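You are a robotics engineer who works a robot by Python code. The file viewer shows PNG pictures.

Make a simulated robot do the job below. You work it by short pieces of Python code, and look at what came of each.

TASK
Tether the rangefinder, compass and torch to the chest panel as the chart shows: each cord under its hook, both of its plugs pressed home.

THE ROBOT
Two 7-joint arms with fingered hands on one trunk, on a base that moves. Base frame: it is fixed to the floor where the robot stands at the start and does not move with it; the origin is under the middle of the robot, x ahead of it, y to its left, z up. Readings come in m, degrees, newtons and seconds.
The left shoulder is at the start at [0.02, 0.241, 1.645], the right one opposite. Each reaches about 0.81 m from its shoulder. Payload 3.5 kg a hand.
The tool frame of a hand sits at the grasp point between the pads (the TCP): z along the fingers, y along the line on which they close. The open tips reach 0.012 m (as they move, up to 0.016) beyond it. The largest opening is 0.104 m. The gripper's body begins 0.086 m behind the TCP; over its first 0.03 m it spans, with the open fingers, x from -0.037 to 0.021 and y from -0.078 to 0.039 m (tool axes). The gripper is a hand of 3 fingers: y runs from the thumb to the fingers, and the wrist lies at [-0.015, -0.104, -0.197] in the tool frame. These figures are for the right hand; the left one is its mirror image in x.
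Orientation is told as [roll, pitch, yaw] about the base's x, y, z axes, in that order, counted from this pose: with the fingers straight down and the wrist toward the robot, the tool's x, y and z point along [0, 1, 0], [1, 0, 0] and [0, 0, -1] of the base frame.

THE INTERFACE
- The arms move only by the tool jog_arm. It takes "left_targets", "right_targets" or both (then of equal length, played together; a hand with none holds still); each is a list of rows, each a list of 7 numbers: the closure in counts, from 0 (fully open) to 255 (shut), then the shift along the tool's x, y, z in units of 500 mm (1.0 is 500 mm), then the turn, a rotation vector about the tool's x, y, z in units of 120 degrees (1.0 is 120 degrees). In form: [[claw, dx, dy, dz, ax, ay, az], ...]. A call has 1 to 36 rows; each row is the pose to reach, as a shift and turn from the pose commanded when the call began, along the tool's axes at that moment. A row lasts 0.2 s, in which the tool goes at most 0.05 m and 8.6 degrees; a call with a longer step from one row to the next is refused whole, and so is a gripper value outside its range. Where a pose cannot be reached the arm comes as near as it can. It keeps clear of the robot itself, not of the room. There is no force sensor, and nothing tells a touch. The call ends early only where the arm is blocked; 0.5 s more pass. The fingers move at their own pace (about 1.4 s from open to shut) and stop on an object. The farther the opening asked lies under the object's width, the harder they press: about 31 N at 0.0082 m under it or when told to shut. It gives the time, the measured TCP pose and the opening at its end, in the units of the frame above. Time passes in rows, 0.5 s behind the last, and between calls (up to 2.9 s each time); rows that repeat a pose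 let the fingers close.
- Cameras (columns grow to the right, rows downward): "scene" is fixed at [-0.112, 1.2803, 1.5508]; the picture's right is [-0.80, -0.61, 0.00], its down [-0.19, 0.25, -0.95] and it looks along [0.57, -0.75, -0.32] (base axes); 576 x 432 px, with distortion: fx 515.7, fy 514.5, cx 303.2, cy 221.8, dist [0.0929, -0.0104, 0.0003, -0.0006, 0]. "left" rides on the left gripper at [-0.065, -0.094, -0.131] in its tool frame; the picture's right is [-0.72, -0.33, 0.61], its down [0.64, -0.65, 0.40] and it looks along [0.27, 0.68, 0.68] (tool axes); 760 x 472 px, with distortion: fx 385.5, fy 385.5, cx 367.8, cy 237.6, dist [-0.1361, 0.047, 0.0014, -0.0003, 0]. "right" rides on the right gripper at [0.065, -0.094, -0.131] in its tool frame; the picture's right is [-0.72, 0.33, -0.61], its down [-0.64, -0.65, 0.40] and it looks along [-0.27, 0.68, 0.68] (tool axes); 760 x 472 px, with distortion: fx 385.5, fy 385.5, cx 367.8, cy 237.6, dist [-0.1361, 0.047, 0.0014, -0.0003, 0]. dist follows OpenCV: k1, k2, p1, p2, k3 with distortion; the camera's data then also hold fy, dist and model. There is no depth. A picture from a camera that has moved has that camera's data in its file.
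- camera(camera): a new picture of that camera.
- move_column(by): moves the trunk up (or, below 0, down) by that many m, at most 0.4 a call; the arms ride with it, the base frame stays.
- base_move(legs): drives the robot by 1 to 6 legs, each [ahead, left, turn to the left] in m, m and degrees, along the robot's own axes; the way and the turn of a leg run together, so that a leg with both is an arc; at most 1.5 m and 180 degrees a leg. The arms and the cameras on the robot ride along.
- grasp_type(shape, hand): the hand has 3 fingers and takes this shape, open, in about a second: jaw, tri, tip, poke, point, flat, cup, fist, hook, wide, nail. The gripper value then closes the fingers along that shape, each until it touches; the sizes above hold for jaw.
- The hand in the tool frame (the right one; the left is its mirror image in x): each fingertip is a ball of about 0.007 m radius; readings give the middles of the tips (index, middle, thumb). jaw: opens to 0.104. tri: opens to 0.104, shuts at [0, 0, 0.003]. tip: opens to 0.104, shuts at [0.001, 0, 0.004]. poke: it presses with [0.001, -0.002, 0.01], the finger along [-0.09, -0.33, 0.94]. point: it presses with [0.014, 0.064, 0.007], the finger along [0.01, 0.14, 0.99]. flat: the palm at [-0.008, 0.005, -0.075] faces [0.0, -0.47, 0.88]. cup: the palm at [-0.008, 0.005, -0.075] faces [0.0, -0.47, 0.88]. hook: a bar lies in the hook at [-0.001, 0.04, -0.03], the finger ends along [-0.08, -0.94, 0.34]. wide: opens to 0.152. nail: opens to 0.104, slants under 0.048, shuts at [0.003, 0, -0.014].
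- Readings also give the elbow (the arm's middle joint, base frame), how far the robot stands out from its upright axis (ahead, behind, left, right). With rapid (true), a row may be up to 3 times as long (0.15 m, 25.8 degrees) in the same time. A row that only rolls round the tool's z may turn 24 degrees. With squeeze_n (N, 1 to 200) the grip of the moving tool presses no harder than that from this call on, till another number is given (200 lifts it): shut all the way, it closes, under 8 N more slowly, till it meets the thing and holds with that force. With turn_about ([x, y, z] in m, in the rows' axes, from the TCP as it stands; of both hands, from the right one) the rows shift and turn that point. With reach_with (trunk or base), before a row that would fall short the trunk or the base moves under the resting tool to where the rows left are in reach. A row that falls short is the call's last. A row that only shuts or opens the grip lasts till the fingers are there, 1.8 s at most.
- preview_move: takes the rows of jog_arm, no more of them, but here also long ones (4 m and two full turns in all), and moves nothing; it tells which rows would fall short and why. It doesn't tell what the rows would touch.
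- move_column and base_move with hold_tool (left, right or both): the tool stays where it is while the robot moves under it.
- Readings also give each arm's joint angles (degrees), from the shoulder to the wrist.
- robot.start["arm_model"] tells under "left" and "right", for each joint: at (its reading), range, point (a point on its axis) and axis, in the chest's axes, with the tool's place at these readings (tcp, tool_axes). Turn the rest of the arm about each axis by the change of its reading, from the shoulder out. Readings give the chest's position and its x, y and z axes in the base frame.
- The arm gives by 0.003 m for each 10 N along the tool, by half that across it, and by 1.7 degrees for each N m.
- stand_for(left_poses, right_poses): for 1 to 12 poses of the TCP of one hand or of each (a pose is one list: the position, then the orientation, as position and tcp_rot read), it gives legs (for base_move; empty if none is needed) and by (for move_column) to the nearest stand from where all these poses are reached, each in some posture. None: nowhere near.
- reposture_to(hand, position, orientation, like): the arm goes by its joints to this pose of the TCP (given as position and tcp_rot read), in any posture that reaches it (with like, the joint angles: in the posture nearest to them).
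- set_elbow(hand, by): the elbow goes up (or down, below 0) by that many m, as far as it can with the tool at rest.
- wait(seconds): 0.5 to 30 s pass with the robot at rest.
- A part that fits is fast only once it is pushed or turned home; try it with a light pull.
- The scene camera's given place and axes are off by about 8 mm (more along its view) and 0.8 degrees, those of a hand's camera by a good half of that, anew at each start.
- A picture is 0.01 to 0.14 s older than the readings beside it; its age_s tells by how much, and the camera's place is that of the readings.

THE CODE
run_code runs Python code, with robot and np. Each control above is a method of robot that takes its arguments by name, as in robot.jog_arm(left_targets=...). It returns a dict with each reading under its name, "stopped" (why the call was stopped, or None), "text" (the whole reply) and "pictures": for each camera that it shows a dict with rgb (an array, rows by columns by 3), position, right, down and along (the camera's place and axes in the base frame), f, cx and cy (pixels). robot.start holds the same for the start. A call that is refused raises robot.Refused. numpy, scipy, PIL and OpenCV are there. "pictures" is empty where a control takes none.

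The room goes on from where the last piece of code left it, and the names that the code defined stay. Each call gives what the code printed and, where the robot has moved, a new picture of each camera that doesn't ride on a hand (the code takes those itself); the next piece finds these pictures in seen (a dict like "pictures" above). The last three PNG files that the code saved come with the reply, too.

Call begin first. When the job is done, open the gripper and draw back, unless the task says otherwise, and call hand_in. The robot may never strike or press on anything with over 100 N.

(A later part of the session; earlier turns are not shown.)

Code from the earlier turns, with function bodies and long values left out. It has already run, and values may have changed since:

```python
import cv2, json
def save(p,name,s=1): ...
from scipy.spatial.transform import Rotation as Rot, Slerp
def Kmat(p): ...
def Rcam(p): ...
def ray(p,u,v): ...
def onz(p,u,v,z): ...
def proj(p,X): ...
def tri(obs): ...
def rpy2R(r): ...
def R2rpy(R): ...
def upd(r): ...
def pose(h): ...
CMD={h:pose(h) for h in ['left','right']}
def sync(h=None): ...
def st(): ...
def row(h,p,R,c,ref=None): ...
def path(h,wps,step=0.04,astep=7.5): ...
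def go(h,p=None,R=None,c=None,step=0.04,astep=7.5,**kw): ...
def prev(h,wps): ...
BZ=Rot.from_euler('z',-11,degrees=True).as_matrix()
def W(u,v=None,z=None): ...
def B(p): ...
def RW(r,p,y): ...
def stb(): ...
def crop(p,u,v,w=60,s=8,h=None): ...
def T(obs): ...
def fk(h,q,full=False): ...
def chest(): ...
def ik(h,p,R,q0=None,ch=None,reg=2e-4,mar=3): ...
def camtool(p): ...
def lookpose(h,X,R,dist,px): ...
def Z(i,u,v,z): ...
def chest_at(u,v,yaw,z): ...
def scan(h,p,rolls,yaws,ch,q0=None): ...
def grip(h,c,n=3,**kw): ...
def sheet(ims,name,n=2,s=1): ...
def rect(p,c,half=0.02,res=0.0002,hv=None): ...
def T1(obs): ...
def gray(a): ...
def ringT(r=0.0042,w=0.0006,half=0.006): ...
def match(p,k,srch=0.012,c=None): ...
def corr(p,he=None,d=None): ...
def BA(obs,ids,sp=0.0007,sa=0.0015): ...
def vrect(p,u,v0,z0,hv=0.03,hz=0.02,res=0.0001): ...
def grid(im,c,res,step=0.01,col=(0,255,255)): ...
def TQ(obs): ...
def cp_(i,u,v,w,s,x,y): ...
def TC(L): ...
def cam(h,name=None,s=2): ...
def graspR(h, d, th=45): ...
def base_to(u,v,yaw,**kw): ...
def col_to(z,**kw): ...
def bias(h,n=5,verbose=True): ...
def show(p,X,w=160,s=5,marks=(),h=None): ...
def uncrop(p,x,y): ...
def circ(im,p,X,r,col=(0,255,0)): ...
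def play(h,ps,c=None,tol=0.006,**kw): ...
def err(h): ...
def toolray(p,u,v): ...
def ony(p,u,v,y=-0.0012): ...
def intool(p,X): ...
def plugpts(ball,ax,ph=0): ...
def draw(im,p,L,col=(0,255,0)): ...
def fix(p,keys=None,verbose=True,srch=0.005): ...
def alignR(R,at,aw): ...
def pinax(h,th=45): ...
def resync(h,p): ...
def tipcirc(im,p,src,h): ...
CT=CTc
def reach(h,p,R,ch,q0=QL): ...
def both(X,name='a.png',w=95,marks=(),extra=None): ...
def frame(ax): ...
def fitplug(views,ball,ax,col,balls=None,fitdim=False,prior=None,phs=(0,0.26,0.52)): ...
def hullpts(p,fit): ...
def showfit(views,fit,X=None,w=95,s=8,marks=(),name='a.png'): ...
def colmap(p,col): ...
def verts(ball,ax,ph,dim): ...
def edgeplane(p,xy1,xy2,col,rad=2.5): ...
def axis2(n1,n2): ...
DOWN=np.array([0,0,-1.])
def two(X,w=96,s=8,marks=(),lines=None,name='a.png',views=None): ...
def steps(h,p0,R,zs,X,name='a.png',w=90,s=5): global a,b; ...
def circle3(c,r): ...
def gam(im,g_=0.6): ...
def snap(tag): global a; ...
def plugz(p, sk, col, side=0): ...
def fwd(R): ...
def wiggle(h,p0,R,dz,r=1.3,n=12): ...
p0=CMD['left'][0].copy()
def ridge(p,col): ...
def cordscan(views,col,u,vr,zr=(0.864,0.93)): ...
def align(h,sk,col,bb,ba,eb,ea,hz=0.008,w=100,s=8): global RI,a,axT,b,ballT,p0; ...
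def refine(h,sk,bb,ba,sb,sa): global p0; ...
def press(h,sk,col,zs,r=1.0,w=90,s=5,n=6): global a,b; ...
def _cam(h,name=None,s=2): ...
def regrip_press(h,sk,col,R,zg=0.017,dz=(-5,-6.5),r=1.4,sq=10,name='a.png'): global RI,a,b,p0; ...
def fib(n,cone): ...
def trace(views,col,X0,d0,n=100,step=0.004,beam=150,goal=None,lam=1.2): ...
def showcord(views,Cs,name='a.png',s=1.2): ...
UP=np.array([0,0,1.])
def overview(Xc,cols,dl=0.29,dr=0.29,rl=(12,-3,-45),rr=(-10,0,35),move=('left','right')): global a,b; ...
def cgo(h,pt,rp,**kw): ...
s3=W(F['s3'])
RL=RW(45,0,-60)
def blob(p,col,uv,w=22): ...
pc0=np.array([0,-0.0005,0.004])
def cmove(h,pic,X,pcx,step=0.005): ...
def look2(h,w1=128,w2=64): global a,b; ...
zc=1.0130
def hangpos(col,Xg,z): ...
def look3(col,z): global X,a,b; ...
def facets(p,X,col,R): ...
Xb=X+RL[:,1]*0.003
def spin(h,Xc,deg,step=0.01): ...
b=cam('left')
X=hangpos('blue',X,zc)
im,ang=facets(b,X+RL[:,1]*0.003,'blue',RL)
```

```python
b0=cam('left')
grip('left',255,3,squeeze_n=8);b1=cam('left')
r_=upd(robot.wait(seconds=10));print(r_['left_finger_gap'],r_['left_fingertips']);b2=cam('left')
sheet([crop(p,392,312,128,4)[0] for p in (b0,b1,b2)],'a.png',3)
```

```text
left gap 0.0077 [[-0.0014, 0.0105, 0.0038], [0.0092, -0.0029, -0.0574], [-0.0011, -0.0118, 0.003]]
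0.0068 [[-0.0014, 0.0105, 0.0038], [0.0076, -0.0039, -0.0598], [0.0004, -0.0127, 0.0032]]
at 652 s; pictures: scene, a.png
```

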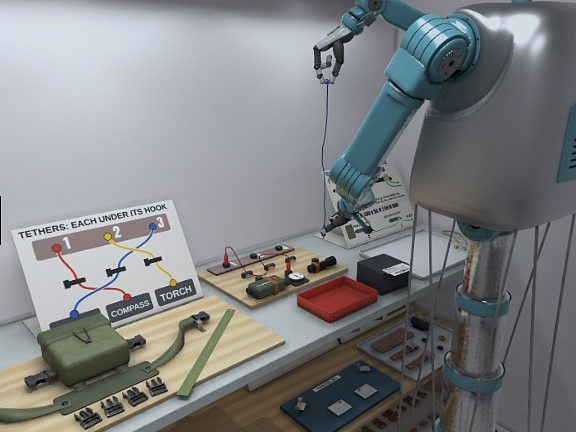

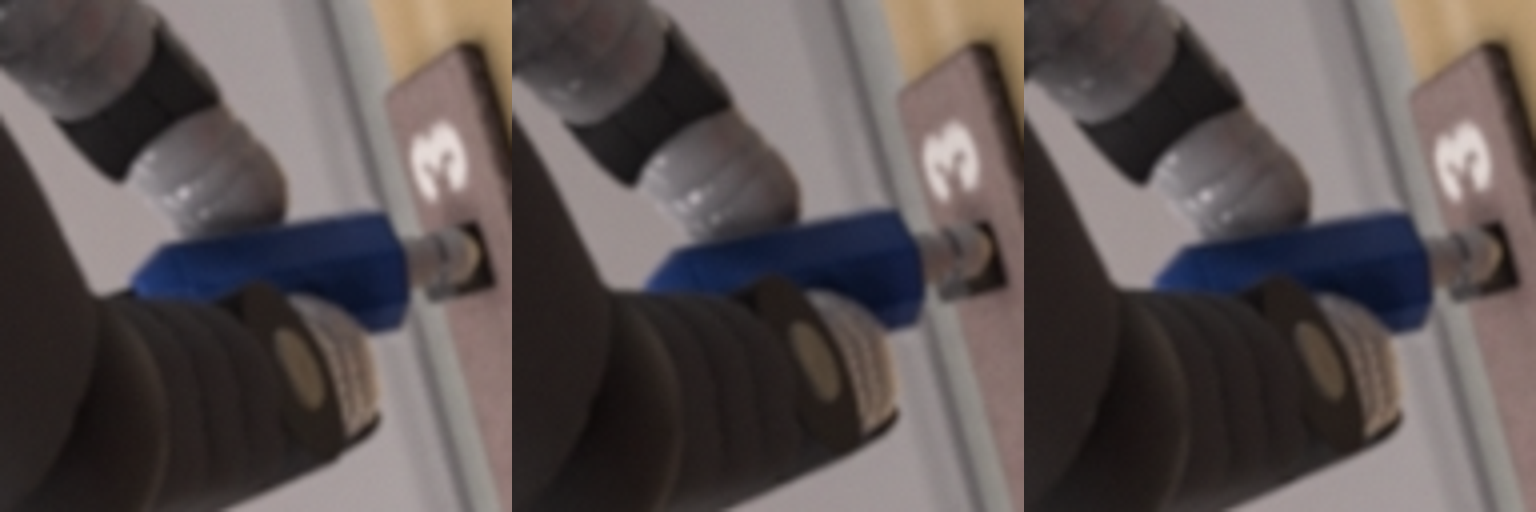

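```python
go('right',W(0.77,0.10,1.40),RW(0,0,40),step=0.015)
go('left',W(0.76,0.20,1.14),RL,step=0.015)
go('right',W(0.80,0.0,1.22),RW(0,0,40),step=0.015)
r_=col_to(1.21,hold_tool='both')
go('left',W(0.87,0.20,1.08),RL,step=0.015)
go('right',W(0.88,0.02,1.12),RW(-15,-12,50),step=0.015)
stb();b=cam('left');a=cam('right');save(np.hstack([b['rgb'],a['rgb']]),'a.png')
```

```text
left B [0.8706 0.1991 1.0785] [ 44.9   0.1 -60. ] gap 0.0082 tip q [74.9, 21.0, -53.7, 88.1, 30.0, -72.7, -18.5] elb [0.559 0.432 1.122]
right B [0.8807 0.0205 1.1191] [-15.2 -12.2  50.1] gap 0.0091 tip q [92.6, 15.7, -63.1, 58.2, 73.2, -58.0, -20.5] elb [ 0.523 -0.191  1.205]
t 670.9 base [0.1954 0.1395] -5.1 chest [0.2352 0.1358 1.2157] [0.9536, -0.2758, -0.1203] [-0.306, 0.448] [0.725, 0.24, 0.402, 0.374]
at 671 s; pictures: scene, a.png
```

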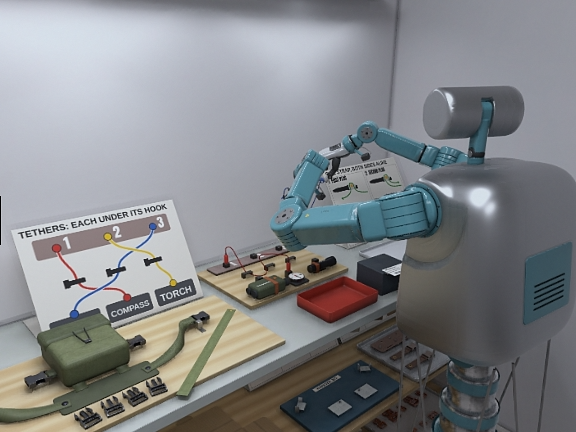

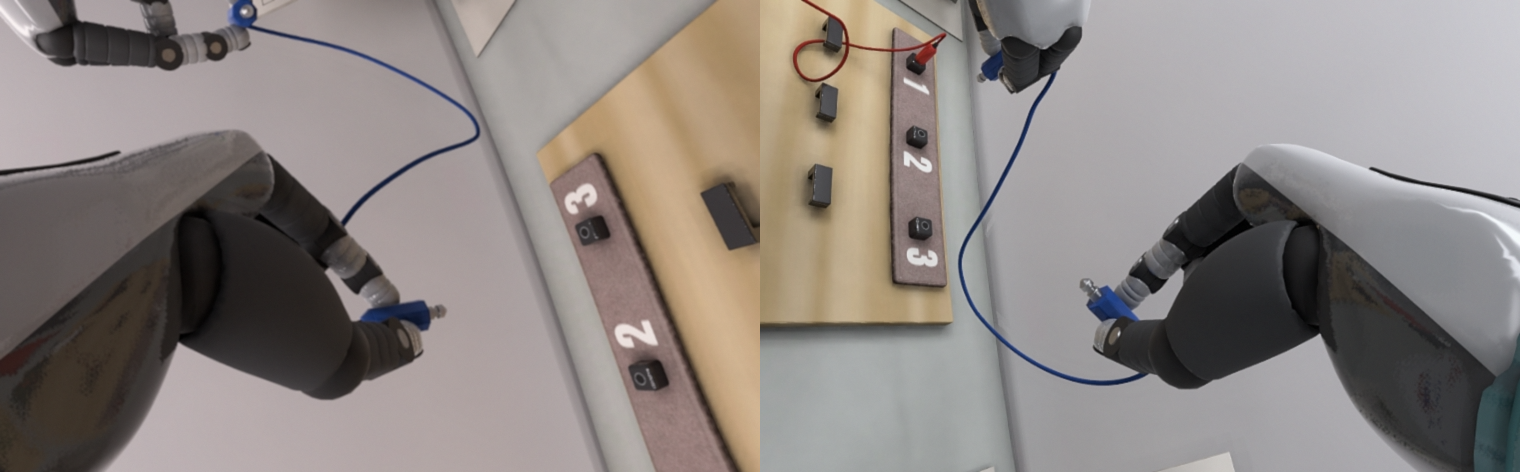

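```python
go('left',s3+[0,0,0.11]-RL@pc0,RL,step=0.015)
Ro=RW(-22,-18,53);go('right',lookpose('right',s3,Ro,0.26,(210,150)),Ro,step=0.015)
go('left',s3+[0,0,0.045]-RL@pc0,RL,step=0.01);upd(robot.wait(seconds=0.5))
b=fix(cam('left'));a=fix(cam('right'));stb()
save(np.hstack([b['rgb'],a['rgb']]),'b.png')
two(s3+[0,0,0.028],w=128,s=6,marks=[s3])
```

```text
fix ['s3', 'n3'] [-0.2 -0.   0.9] [-0.01  0.   -0.  ] res 0.175
fix ['s2', 's3', 'n2', 'n3'] [ 0.1 -0.4 -0. ] [ 0.05 -0.   -0.02] res 0.225
left B [0.9346 0.1691 0.9352] [ 44.9   0.1 -60. ] gap 0.0082 tip q [68.8, 8.0, -57.8, 55.1, 21.6, -45.7, -21.7] elb [0.55  0.367 1.08 ]
right B [0.9381 0.0451 0.9647] [-22.4 -18.2  53.1] gap 0.0091 tip q [79.2, 2.8, -62.5, 33.1, 76.9, -31.4, -46.7] elb [ 0.525 -0.124  1.133]
t 678.6 base [0.1954 0.1395] -5.1 chest [0.2351 0.1358 1.2138] [0.9536, -0.2758, -0.1211] [-0.306, 0.448] [0.773, 0.24, 0.337, 0.306]
at 679 s; pictures: scene, b.png, a.png
```

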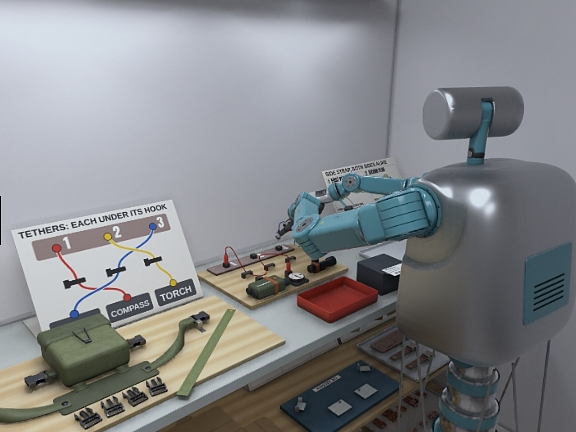

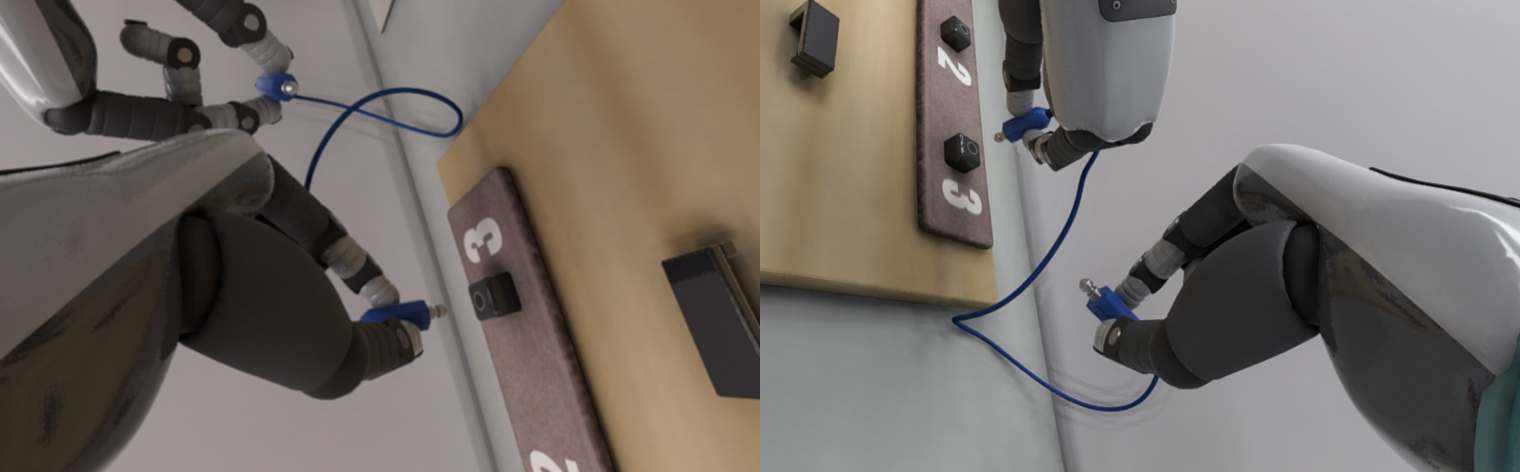

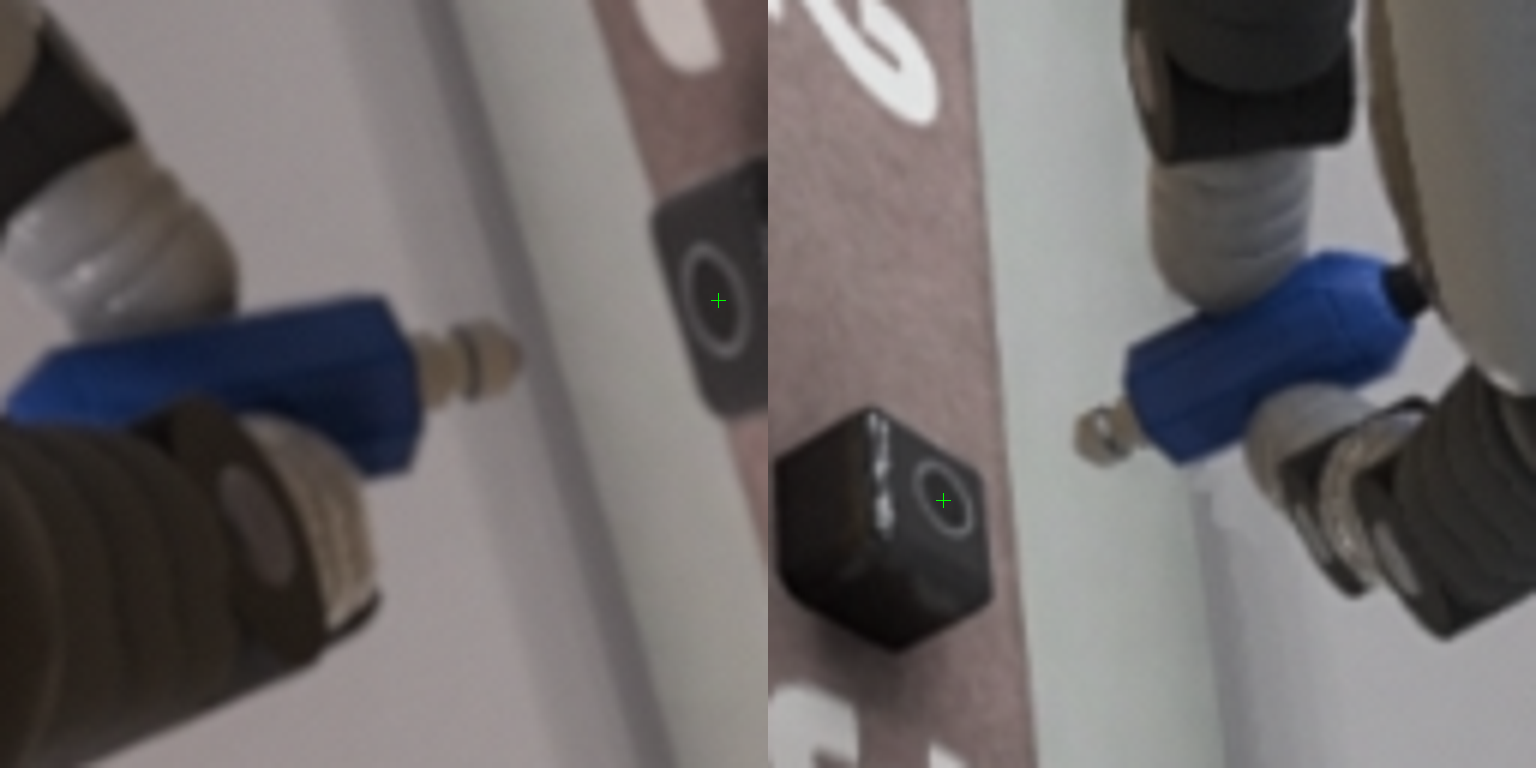

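```python
def plane2(p,xy1,xy2):
    n=np.cross(ray(*uncrop(p,*xy1))[1],ray(*uncrop(p,*xy2))[1]);return n/np.linalg.norm(n)
def align2(h,sk,Xb,ax,hz=0.008,w=100,s=8):
    global a,b,p0,RI,ballT,axT
    own=b if h=='left' else a
    ballT=intool(own,Xb);axT=own['tcp'][1].T@ax;print('off',B(Xb-sk)*1000,'axis',B(ax),ballT,axT)
    resync(h,own);RI=alignR(own['tcp'][1],axT,DOWN);p0=sk-RI@ballT
    print('cam at seat',B(p0+RI@CT[h][0])-[0,0,0.009],R2rpy(BZ.T@RI))
    go(h,p0+[0,0,hz],RI,step=0.004,astep=2);upd(robot.wait(seconds=0.5))
    b=fix(cam('left'));a=fix(cam('right'))
    two(sk+[0,0,0.015],w=w,s=s,marks=[sk,sk+[0,0,hz]],lines=[np.array([sk+[0,0,hz+0.006],sk+[0,0,0.05]])])
Xb,e=tri([uncrop(b,483,358),uncrop(a,336,436)]);print(e)
n1=edgeplane(b,(90,343),(350,297),'blue');n2=plane2(a,(336,436),(637,290))
print(B(axis2(n1,n2)),B(axis2(n1,edgeplane(a,(369,344),(425,318),'blue'))))
```

```text
[0.0002 0.0002]
[ 0.0085  0.0465 -0.9989] [-0.0468  0.0516 -0.9976]
at 679 s; pictures: none, as the robot has not moved
```

```python
ax=axis2(n1,n2)+W(-0.01,0,0);ax/=np.linalg.norm(ax)
align2('left',s3,Xb,ax)
```

```text
off [ 2.789  -0.1824 19.0006] axis [-0.0015  0.0465 -0.9989] [-0.0164  0.0002  0.0228] [-0.6895 -0.0394  0.7232]
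cam at seat [0.778  0.18   0.9555] [ 43.6316  -2.2595 -59.9805]
fix ['s3', 'n3'] [-1.3 -0.5  0. ] [-0.    0.01 -0.01] res 0.275
fix ['s2', 's3', 'n2', 'n3'] [ 0.2 -0.1 -0.1] [ 0.05 -0.01 -0.04] res 0.325
at 680 s; pictures: scene, a.png
```

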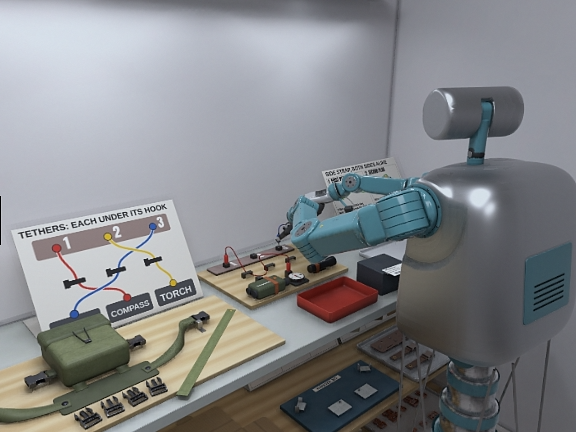

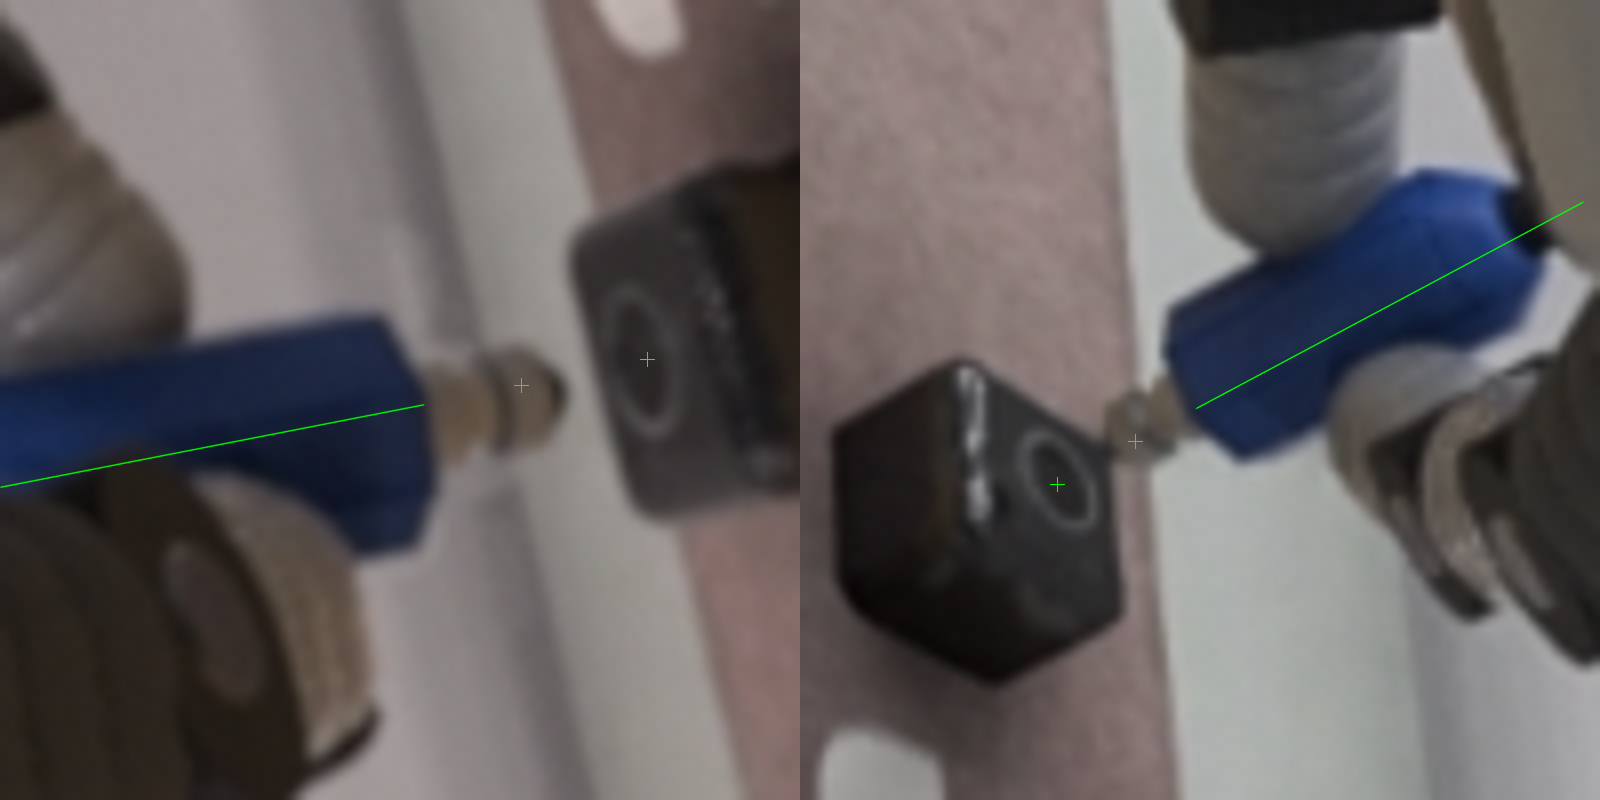

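```python
refine('left',s3,(516,400),(1140-800,428),(642,362),(1057-800,481))
go('left',p0+[0,0,0.005],RI,step=0.002);grip('left',255,2,squeeze_n=10)
press('left',s3,'blue',[-2,-6,-9])
```

```text
[-0.0096  0.7082  8.327 ] [0.0001 0.0001] [0.0001 0.0001]
left gap 0.007 [[-0.0014, 0.0105, 0.0038], [0.0076, -0.0039, -0.0598], [0.0001, -0.0112, 0.0029]]
-2 [-2.4 -1.5 -0.9] 0.0063 gapL 8.6 gapR 8.3
-6 [-1.5 -2.7  1.7] 0.0062 gapL 5.2 gapR 4.8
-9 [-0.8 -2.1  2.8] 0.0062 gapL 6.5 gapR 4.7
at 687 s; pictures: scene, a.png
```

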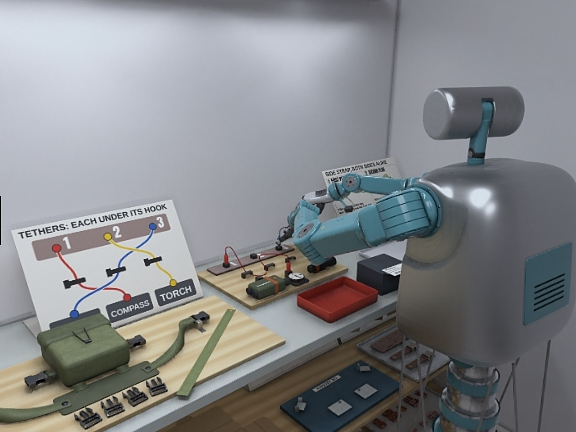

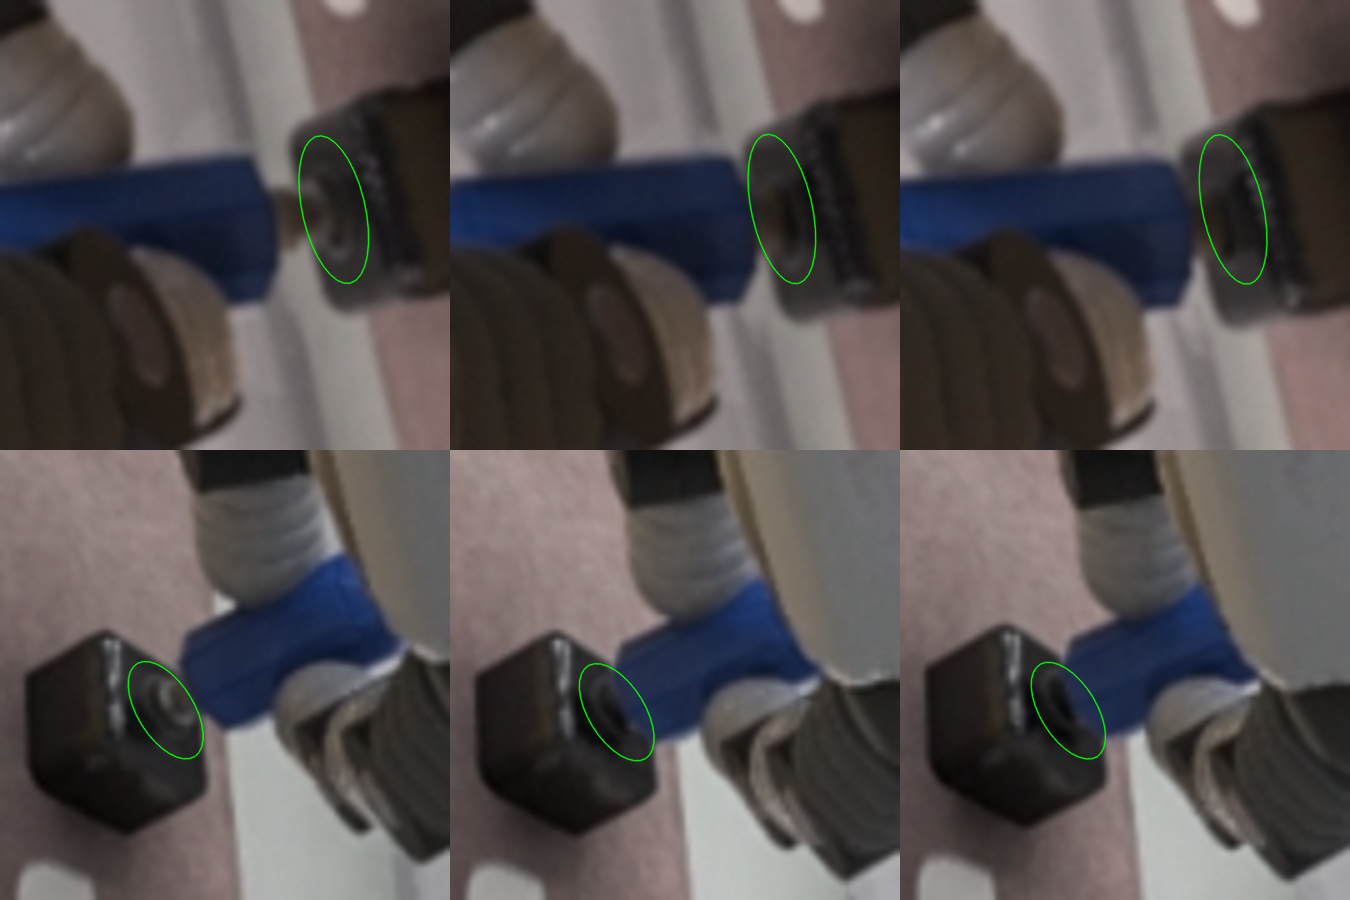

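```python
go('left',p0+[0,0,-0.0065],RI,step=0.002,tol=0.02)
b=fix(cam('left'));a=fix(cam('right'))
def upright(sk,z0=0.004,z1=0.028):
    t=np.linspace(0,2*np.pi,25);L=[circle3(sk+[0,0,z0],0.0066),circle3(sk+[0,0,z1],0.0066),np.array([sk,sk+[0,0,0.045]])];return L
two(s3+[0,0,0.015],w=100,s=8,marks=[s3],lines=upright(s3));print(err('left'),plugz(b,s3,'blue'),plugz(a,s3,'blue'))
```

```text
nofix ['n3']
nofix ['n3']
[-1.1 -1.9  0.7] (np.float64(5.5), np.float64(20.9)) (np.float64(4.6), np.float64(27.0))
at 687 s; pictures: scene, a.png
```

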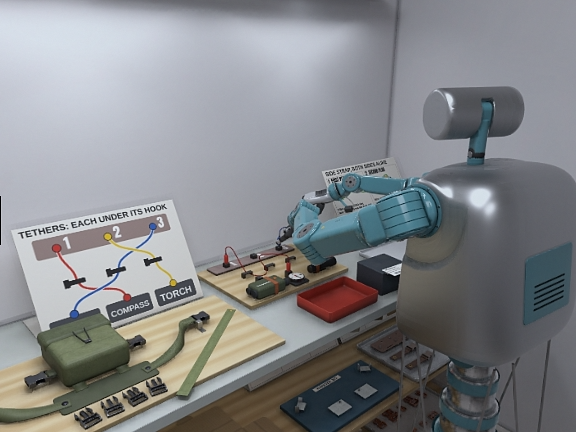

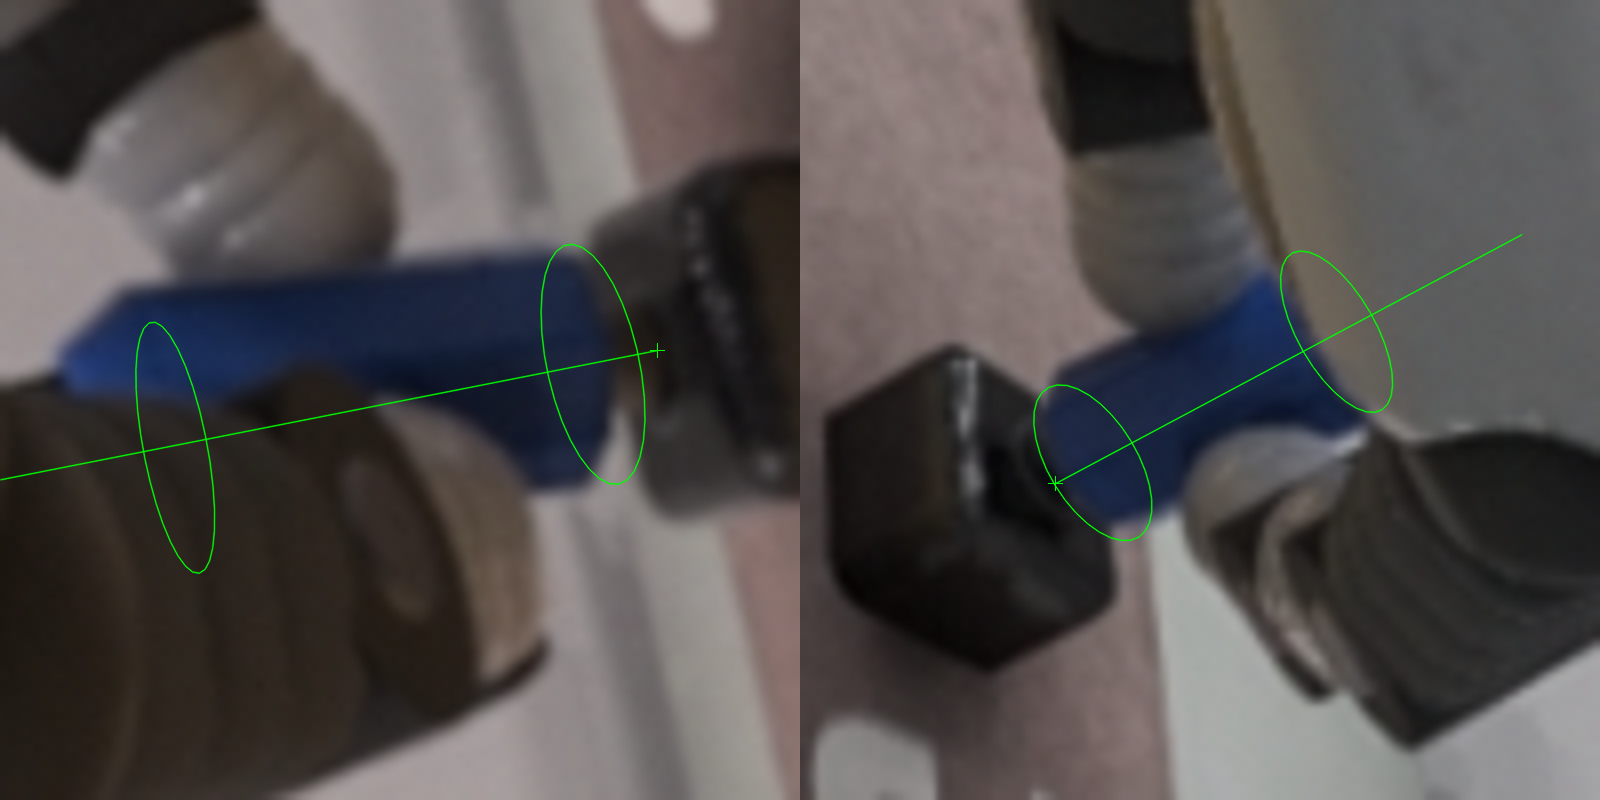

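```python
p0=p0+W(0.0016,0.0018,0)
press('left',s3,'blue',[-7.5,-9.5],r=1.2,n=12)
two(s3+[0,0,0.015],w=100,s=8,marks=[s3],lines=upright(s3,0.003,0.027),name='b.png')
```

```text
-7.5 [-1.  -2.2  1.9] 0.0063 gapL 4.4 gapR 4.8
-9.5 [-2.  -2.8  2.9] 0.0063 gapL 4.7 gapR 4.7
at 694 s; pictures: scene, a.png, b.png
```

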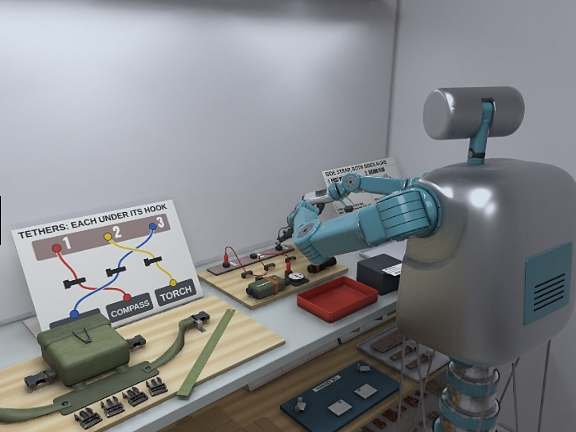

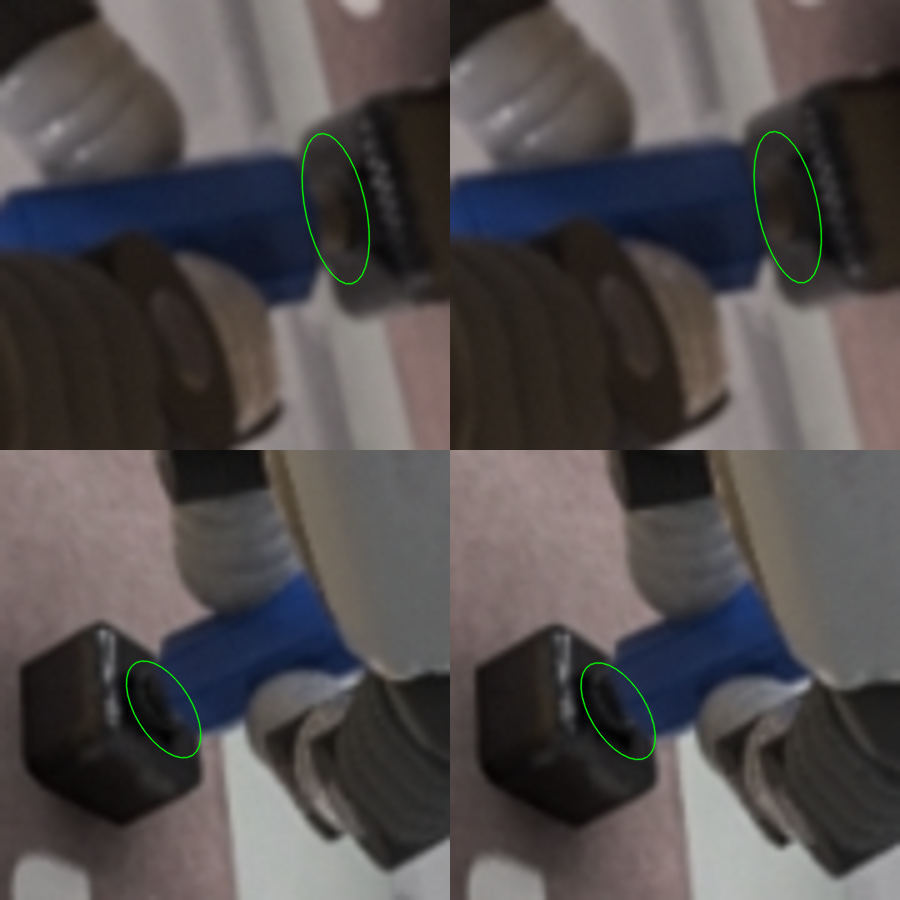

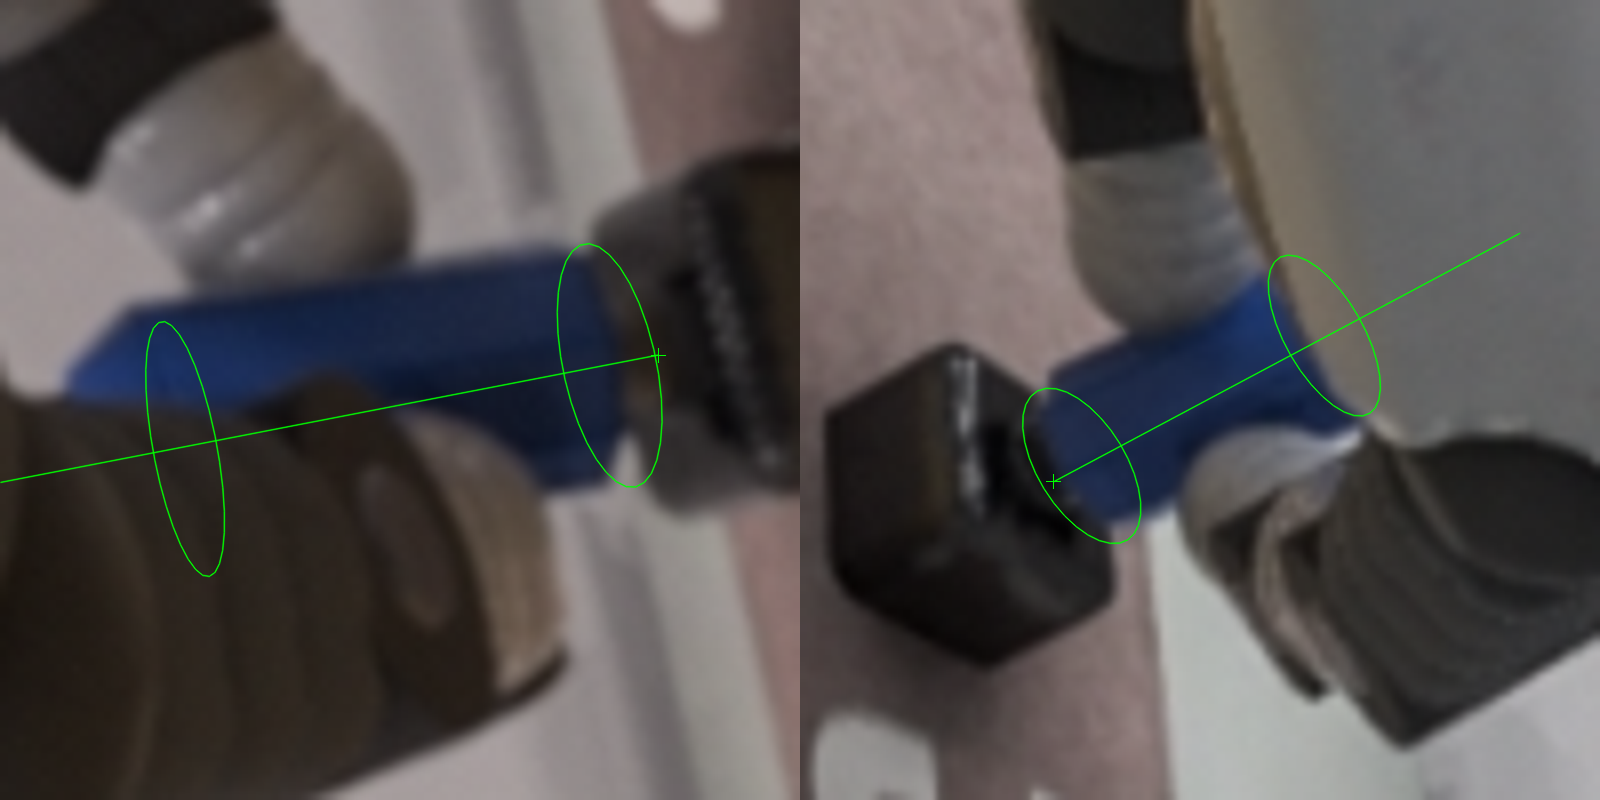

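```python
go('left',p0+[0,0,-0.005],RI,step=0.002,tol=0.02)
p0=p0+W(0.0008,0.0014,0)
press('left',s3,'blue',[-7,-9],r=1.5,n=12)
two(s3+[0,0,0.015],w=100,s=8,marks=[s3],lines=upright(s3,0.003,0.027),name='b.png')
```

```text
-7 [-2.  -2.2  1.9] 0.0062 gapL 5.7 gapR 5.3
-9 [-1.9 -1.5  2.2] 0.0062 gapL 5.0 gapR 5.0
at 701 s; pictures: scene, a.png, b.png
```

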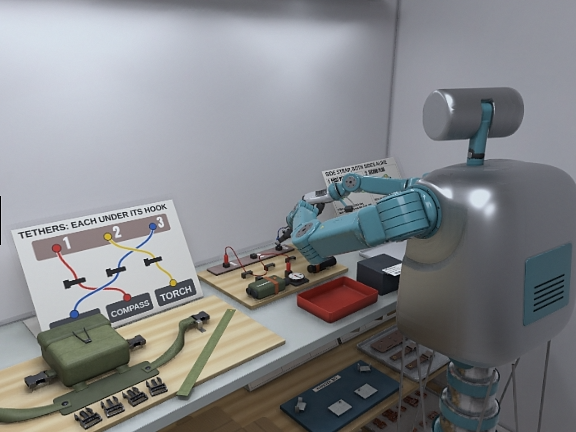

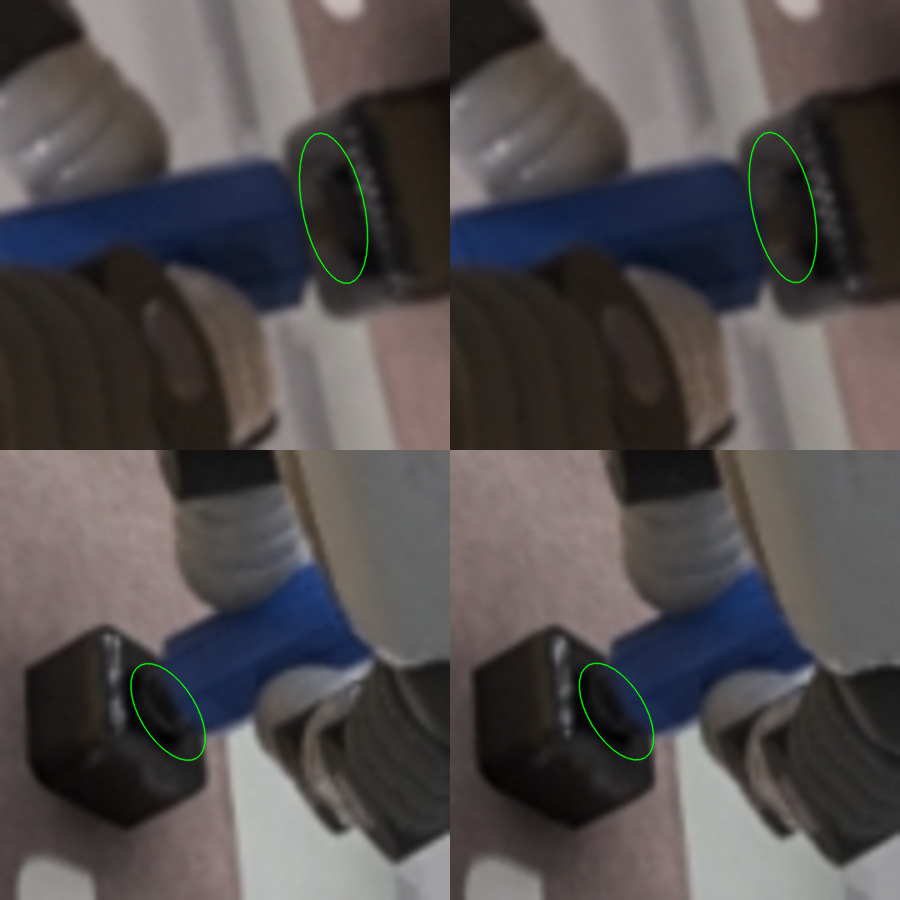

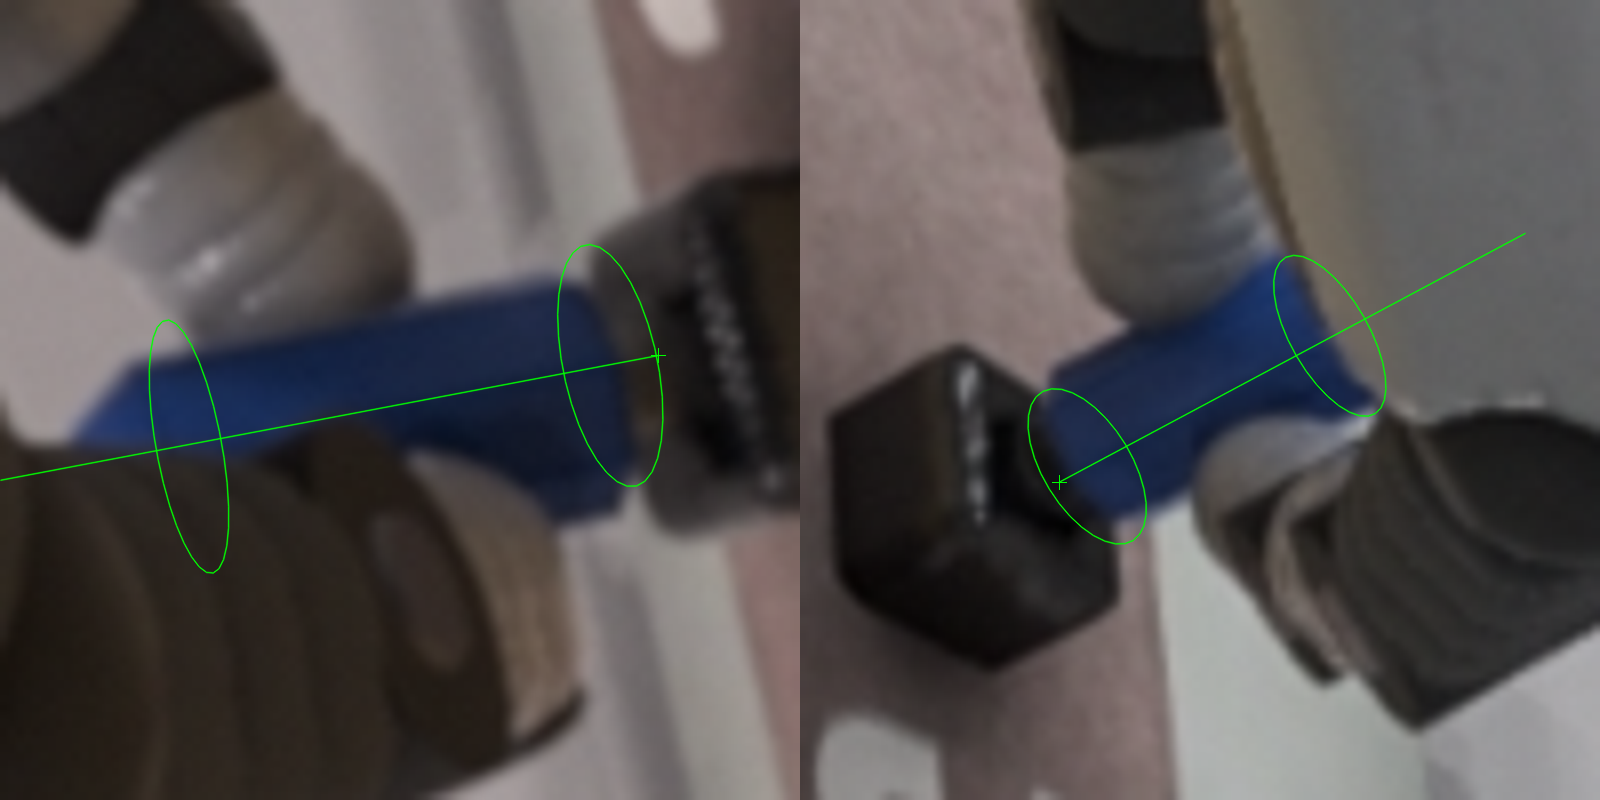

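```python
press('left',s3,'blue',[-10.5,-12],r=1.4,n=12)
two(s3+[0,0,0.015],w=100,s=8,marks=[s3],lines=upright(s3,0.0,0.024),name='b.png')
```

```text
-10.5 [-1.4 -1.8  3.2] 0.0062 gapL 5.6 gapR 4.8
-12 [-1.3 -2.9  4. ] 0.0062 gapL 3.8 gapR 4.4
at 707 s; pictures: scene, a.png, b.png
```

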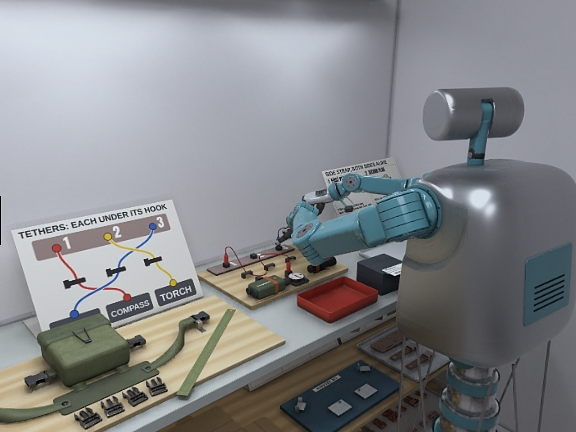

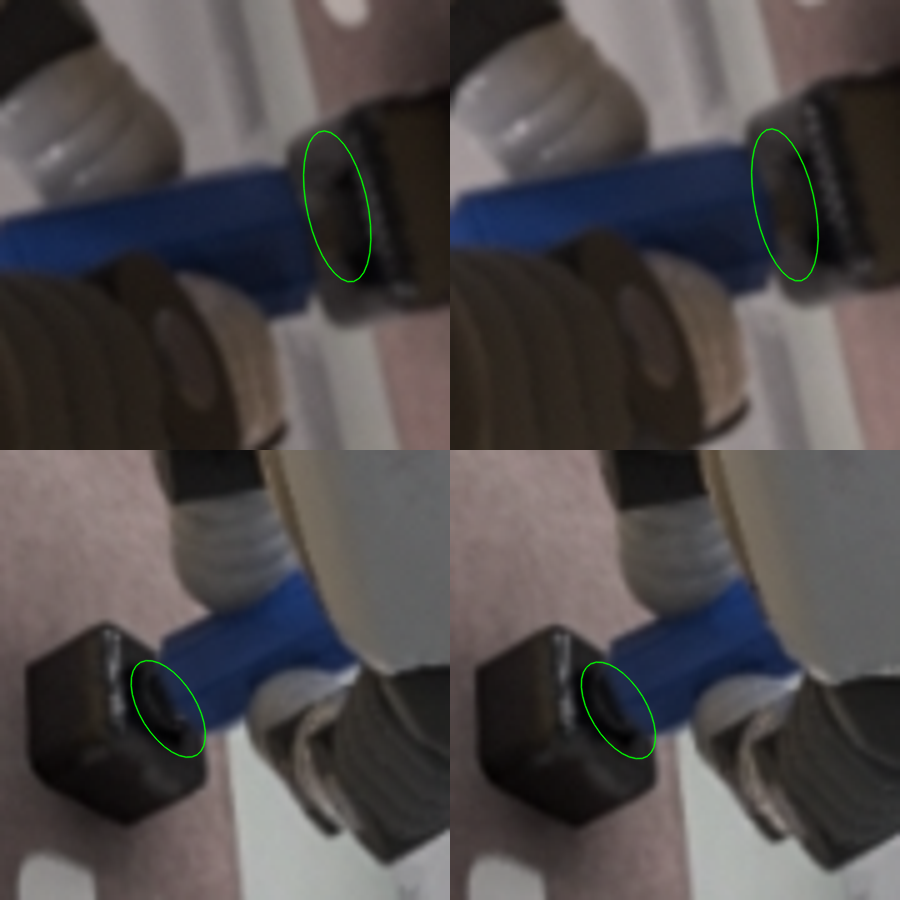

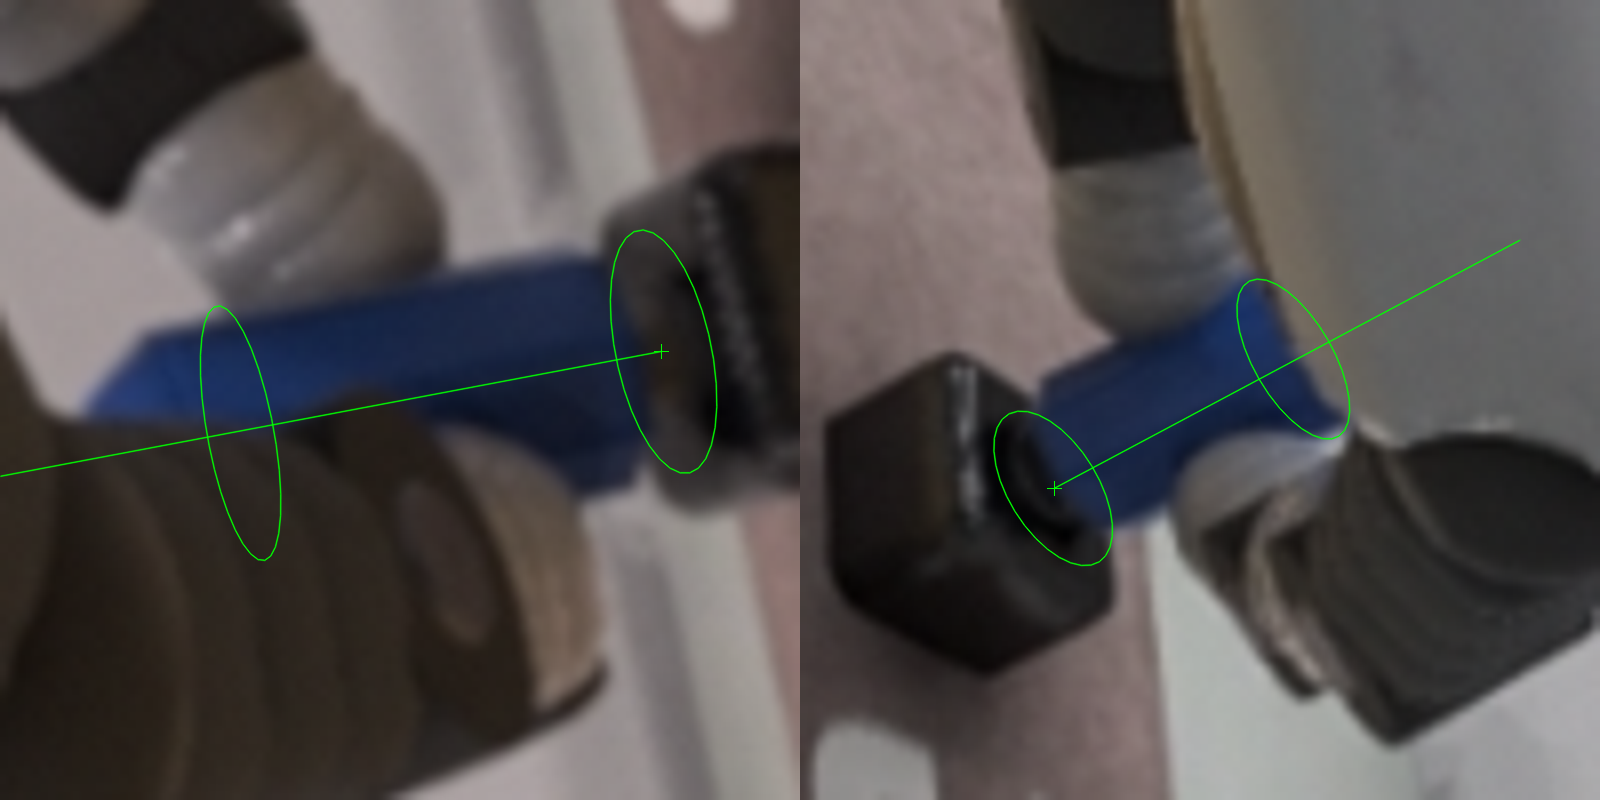

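```python
press('left',s3,'blue',[-13.3,-14.5],r=1.6,n=12)
two(s3+[0,0,0.015],w=100,s=8,marks=[s3],lines=upright(s3,0.0,0.024),name='b.png')
```

```text
-13.3 [-1.  -2.1  4.6] 0.0062 gapL 2.7 gapR 3.7
-14.5 [-1.2 -3.5  4.7] 0.0062 gapL 3.7 gapR 3.0
at 713 s; pictures: scene, a.png, b.png
```

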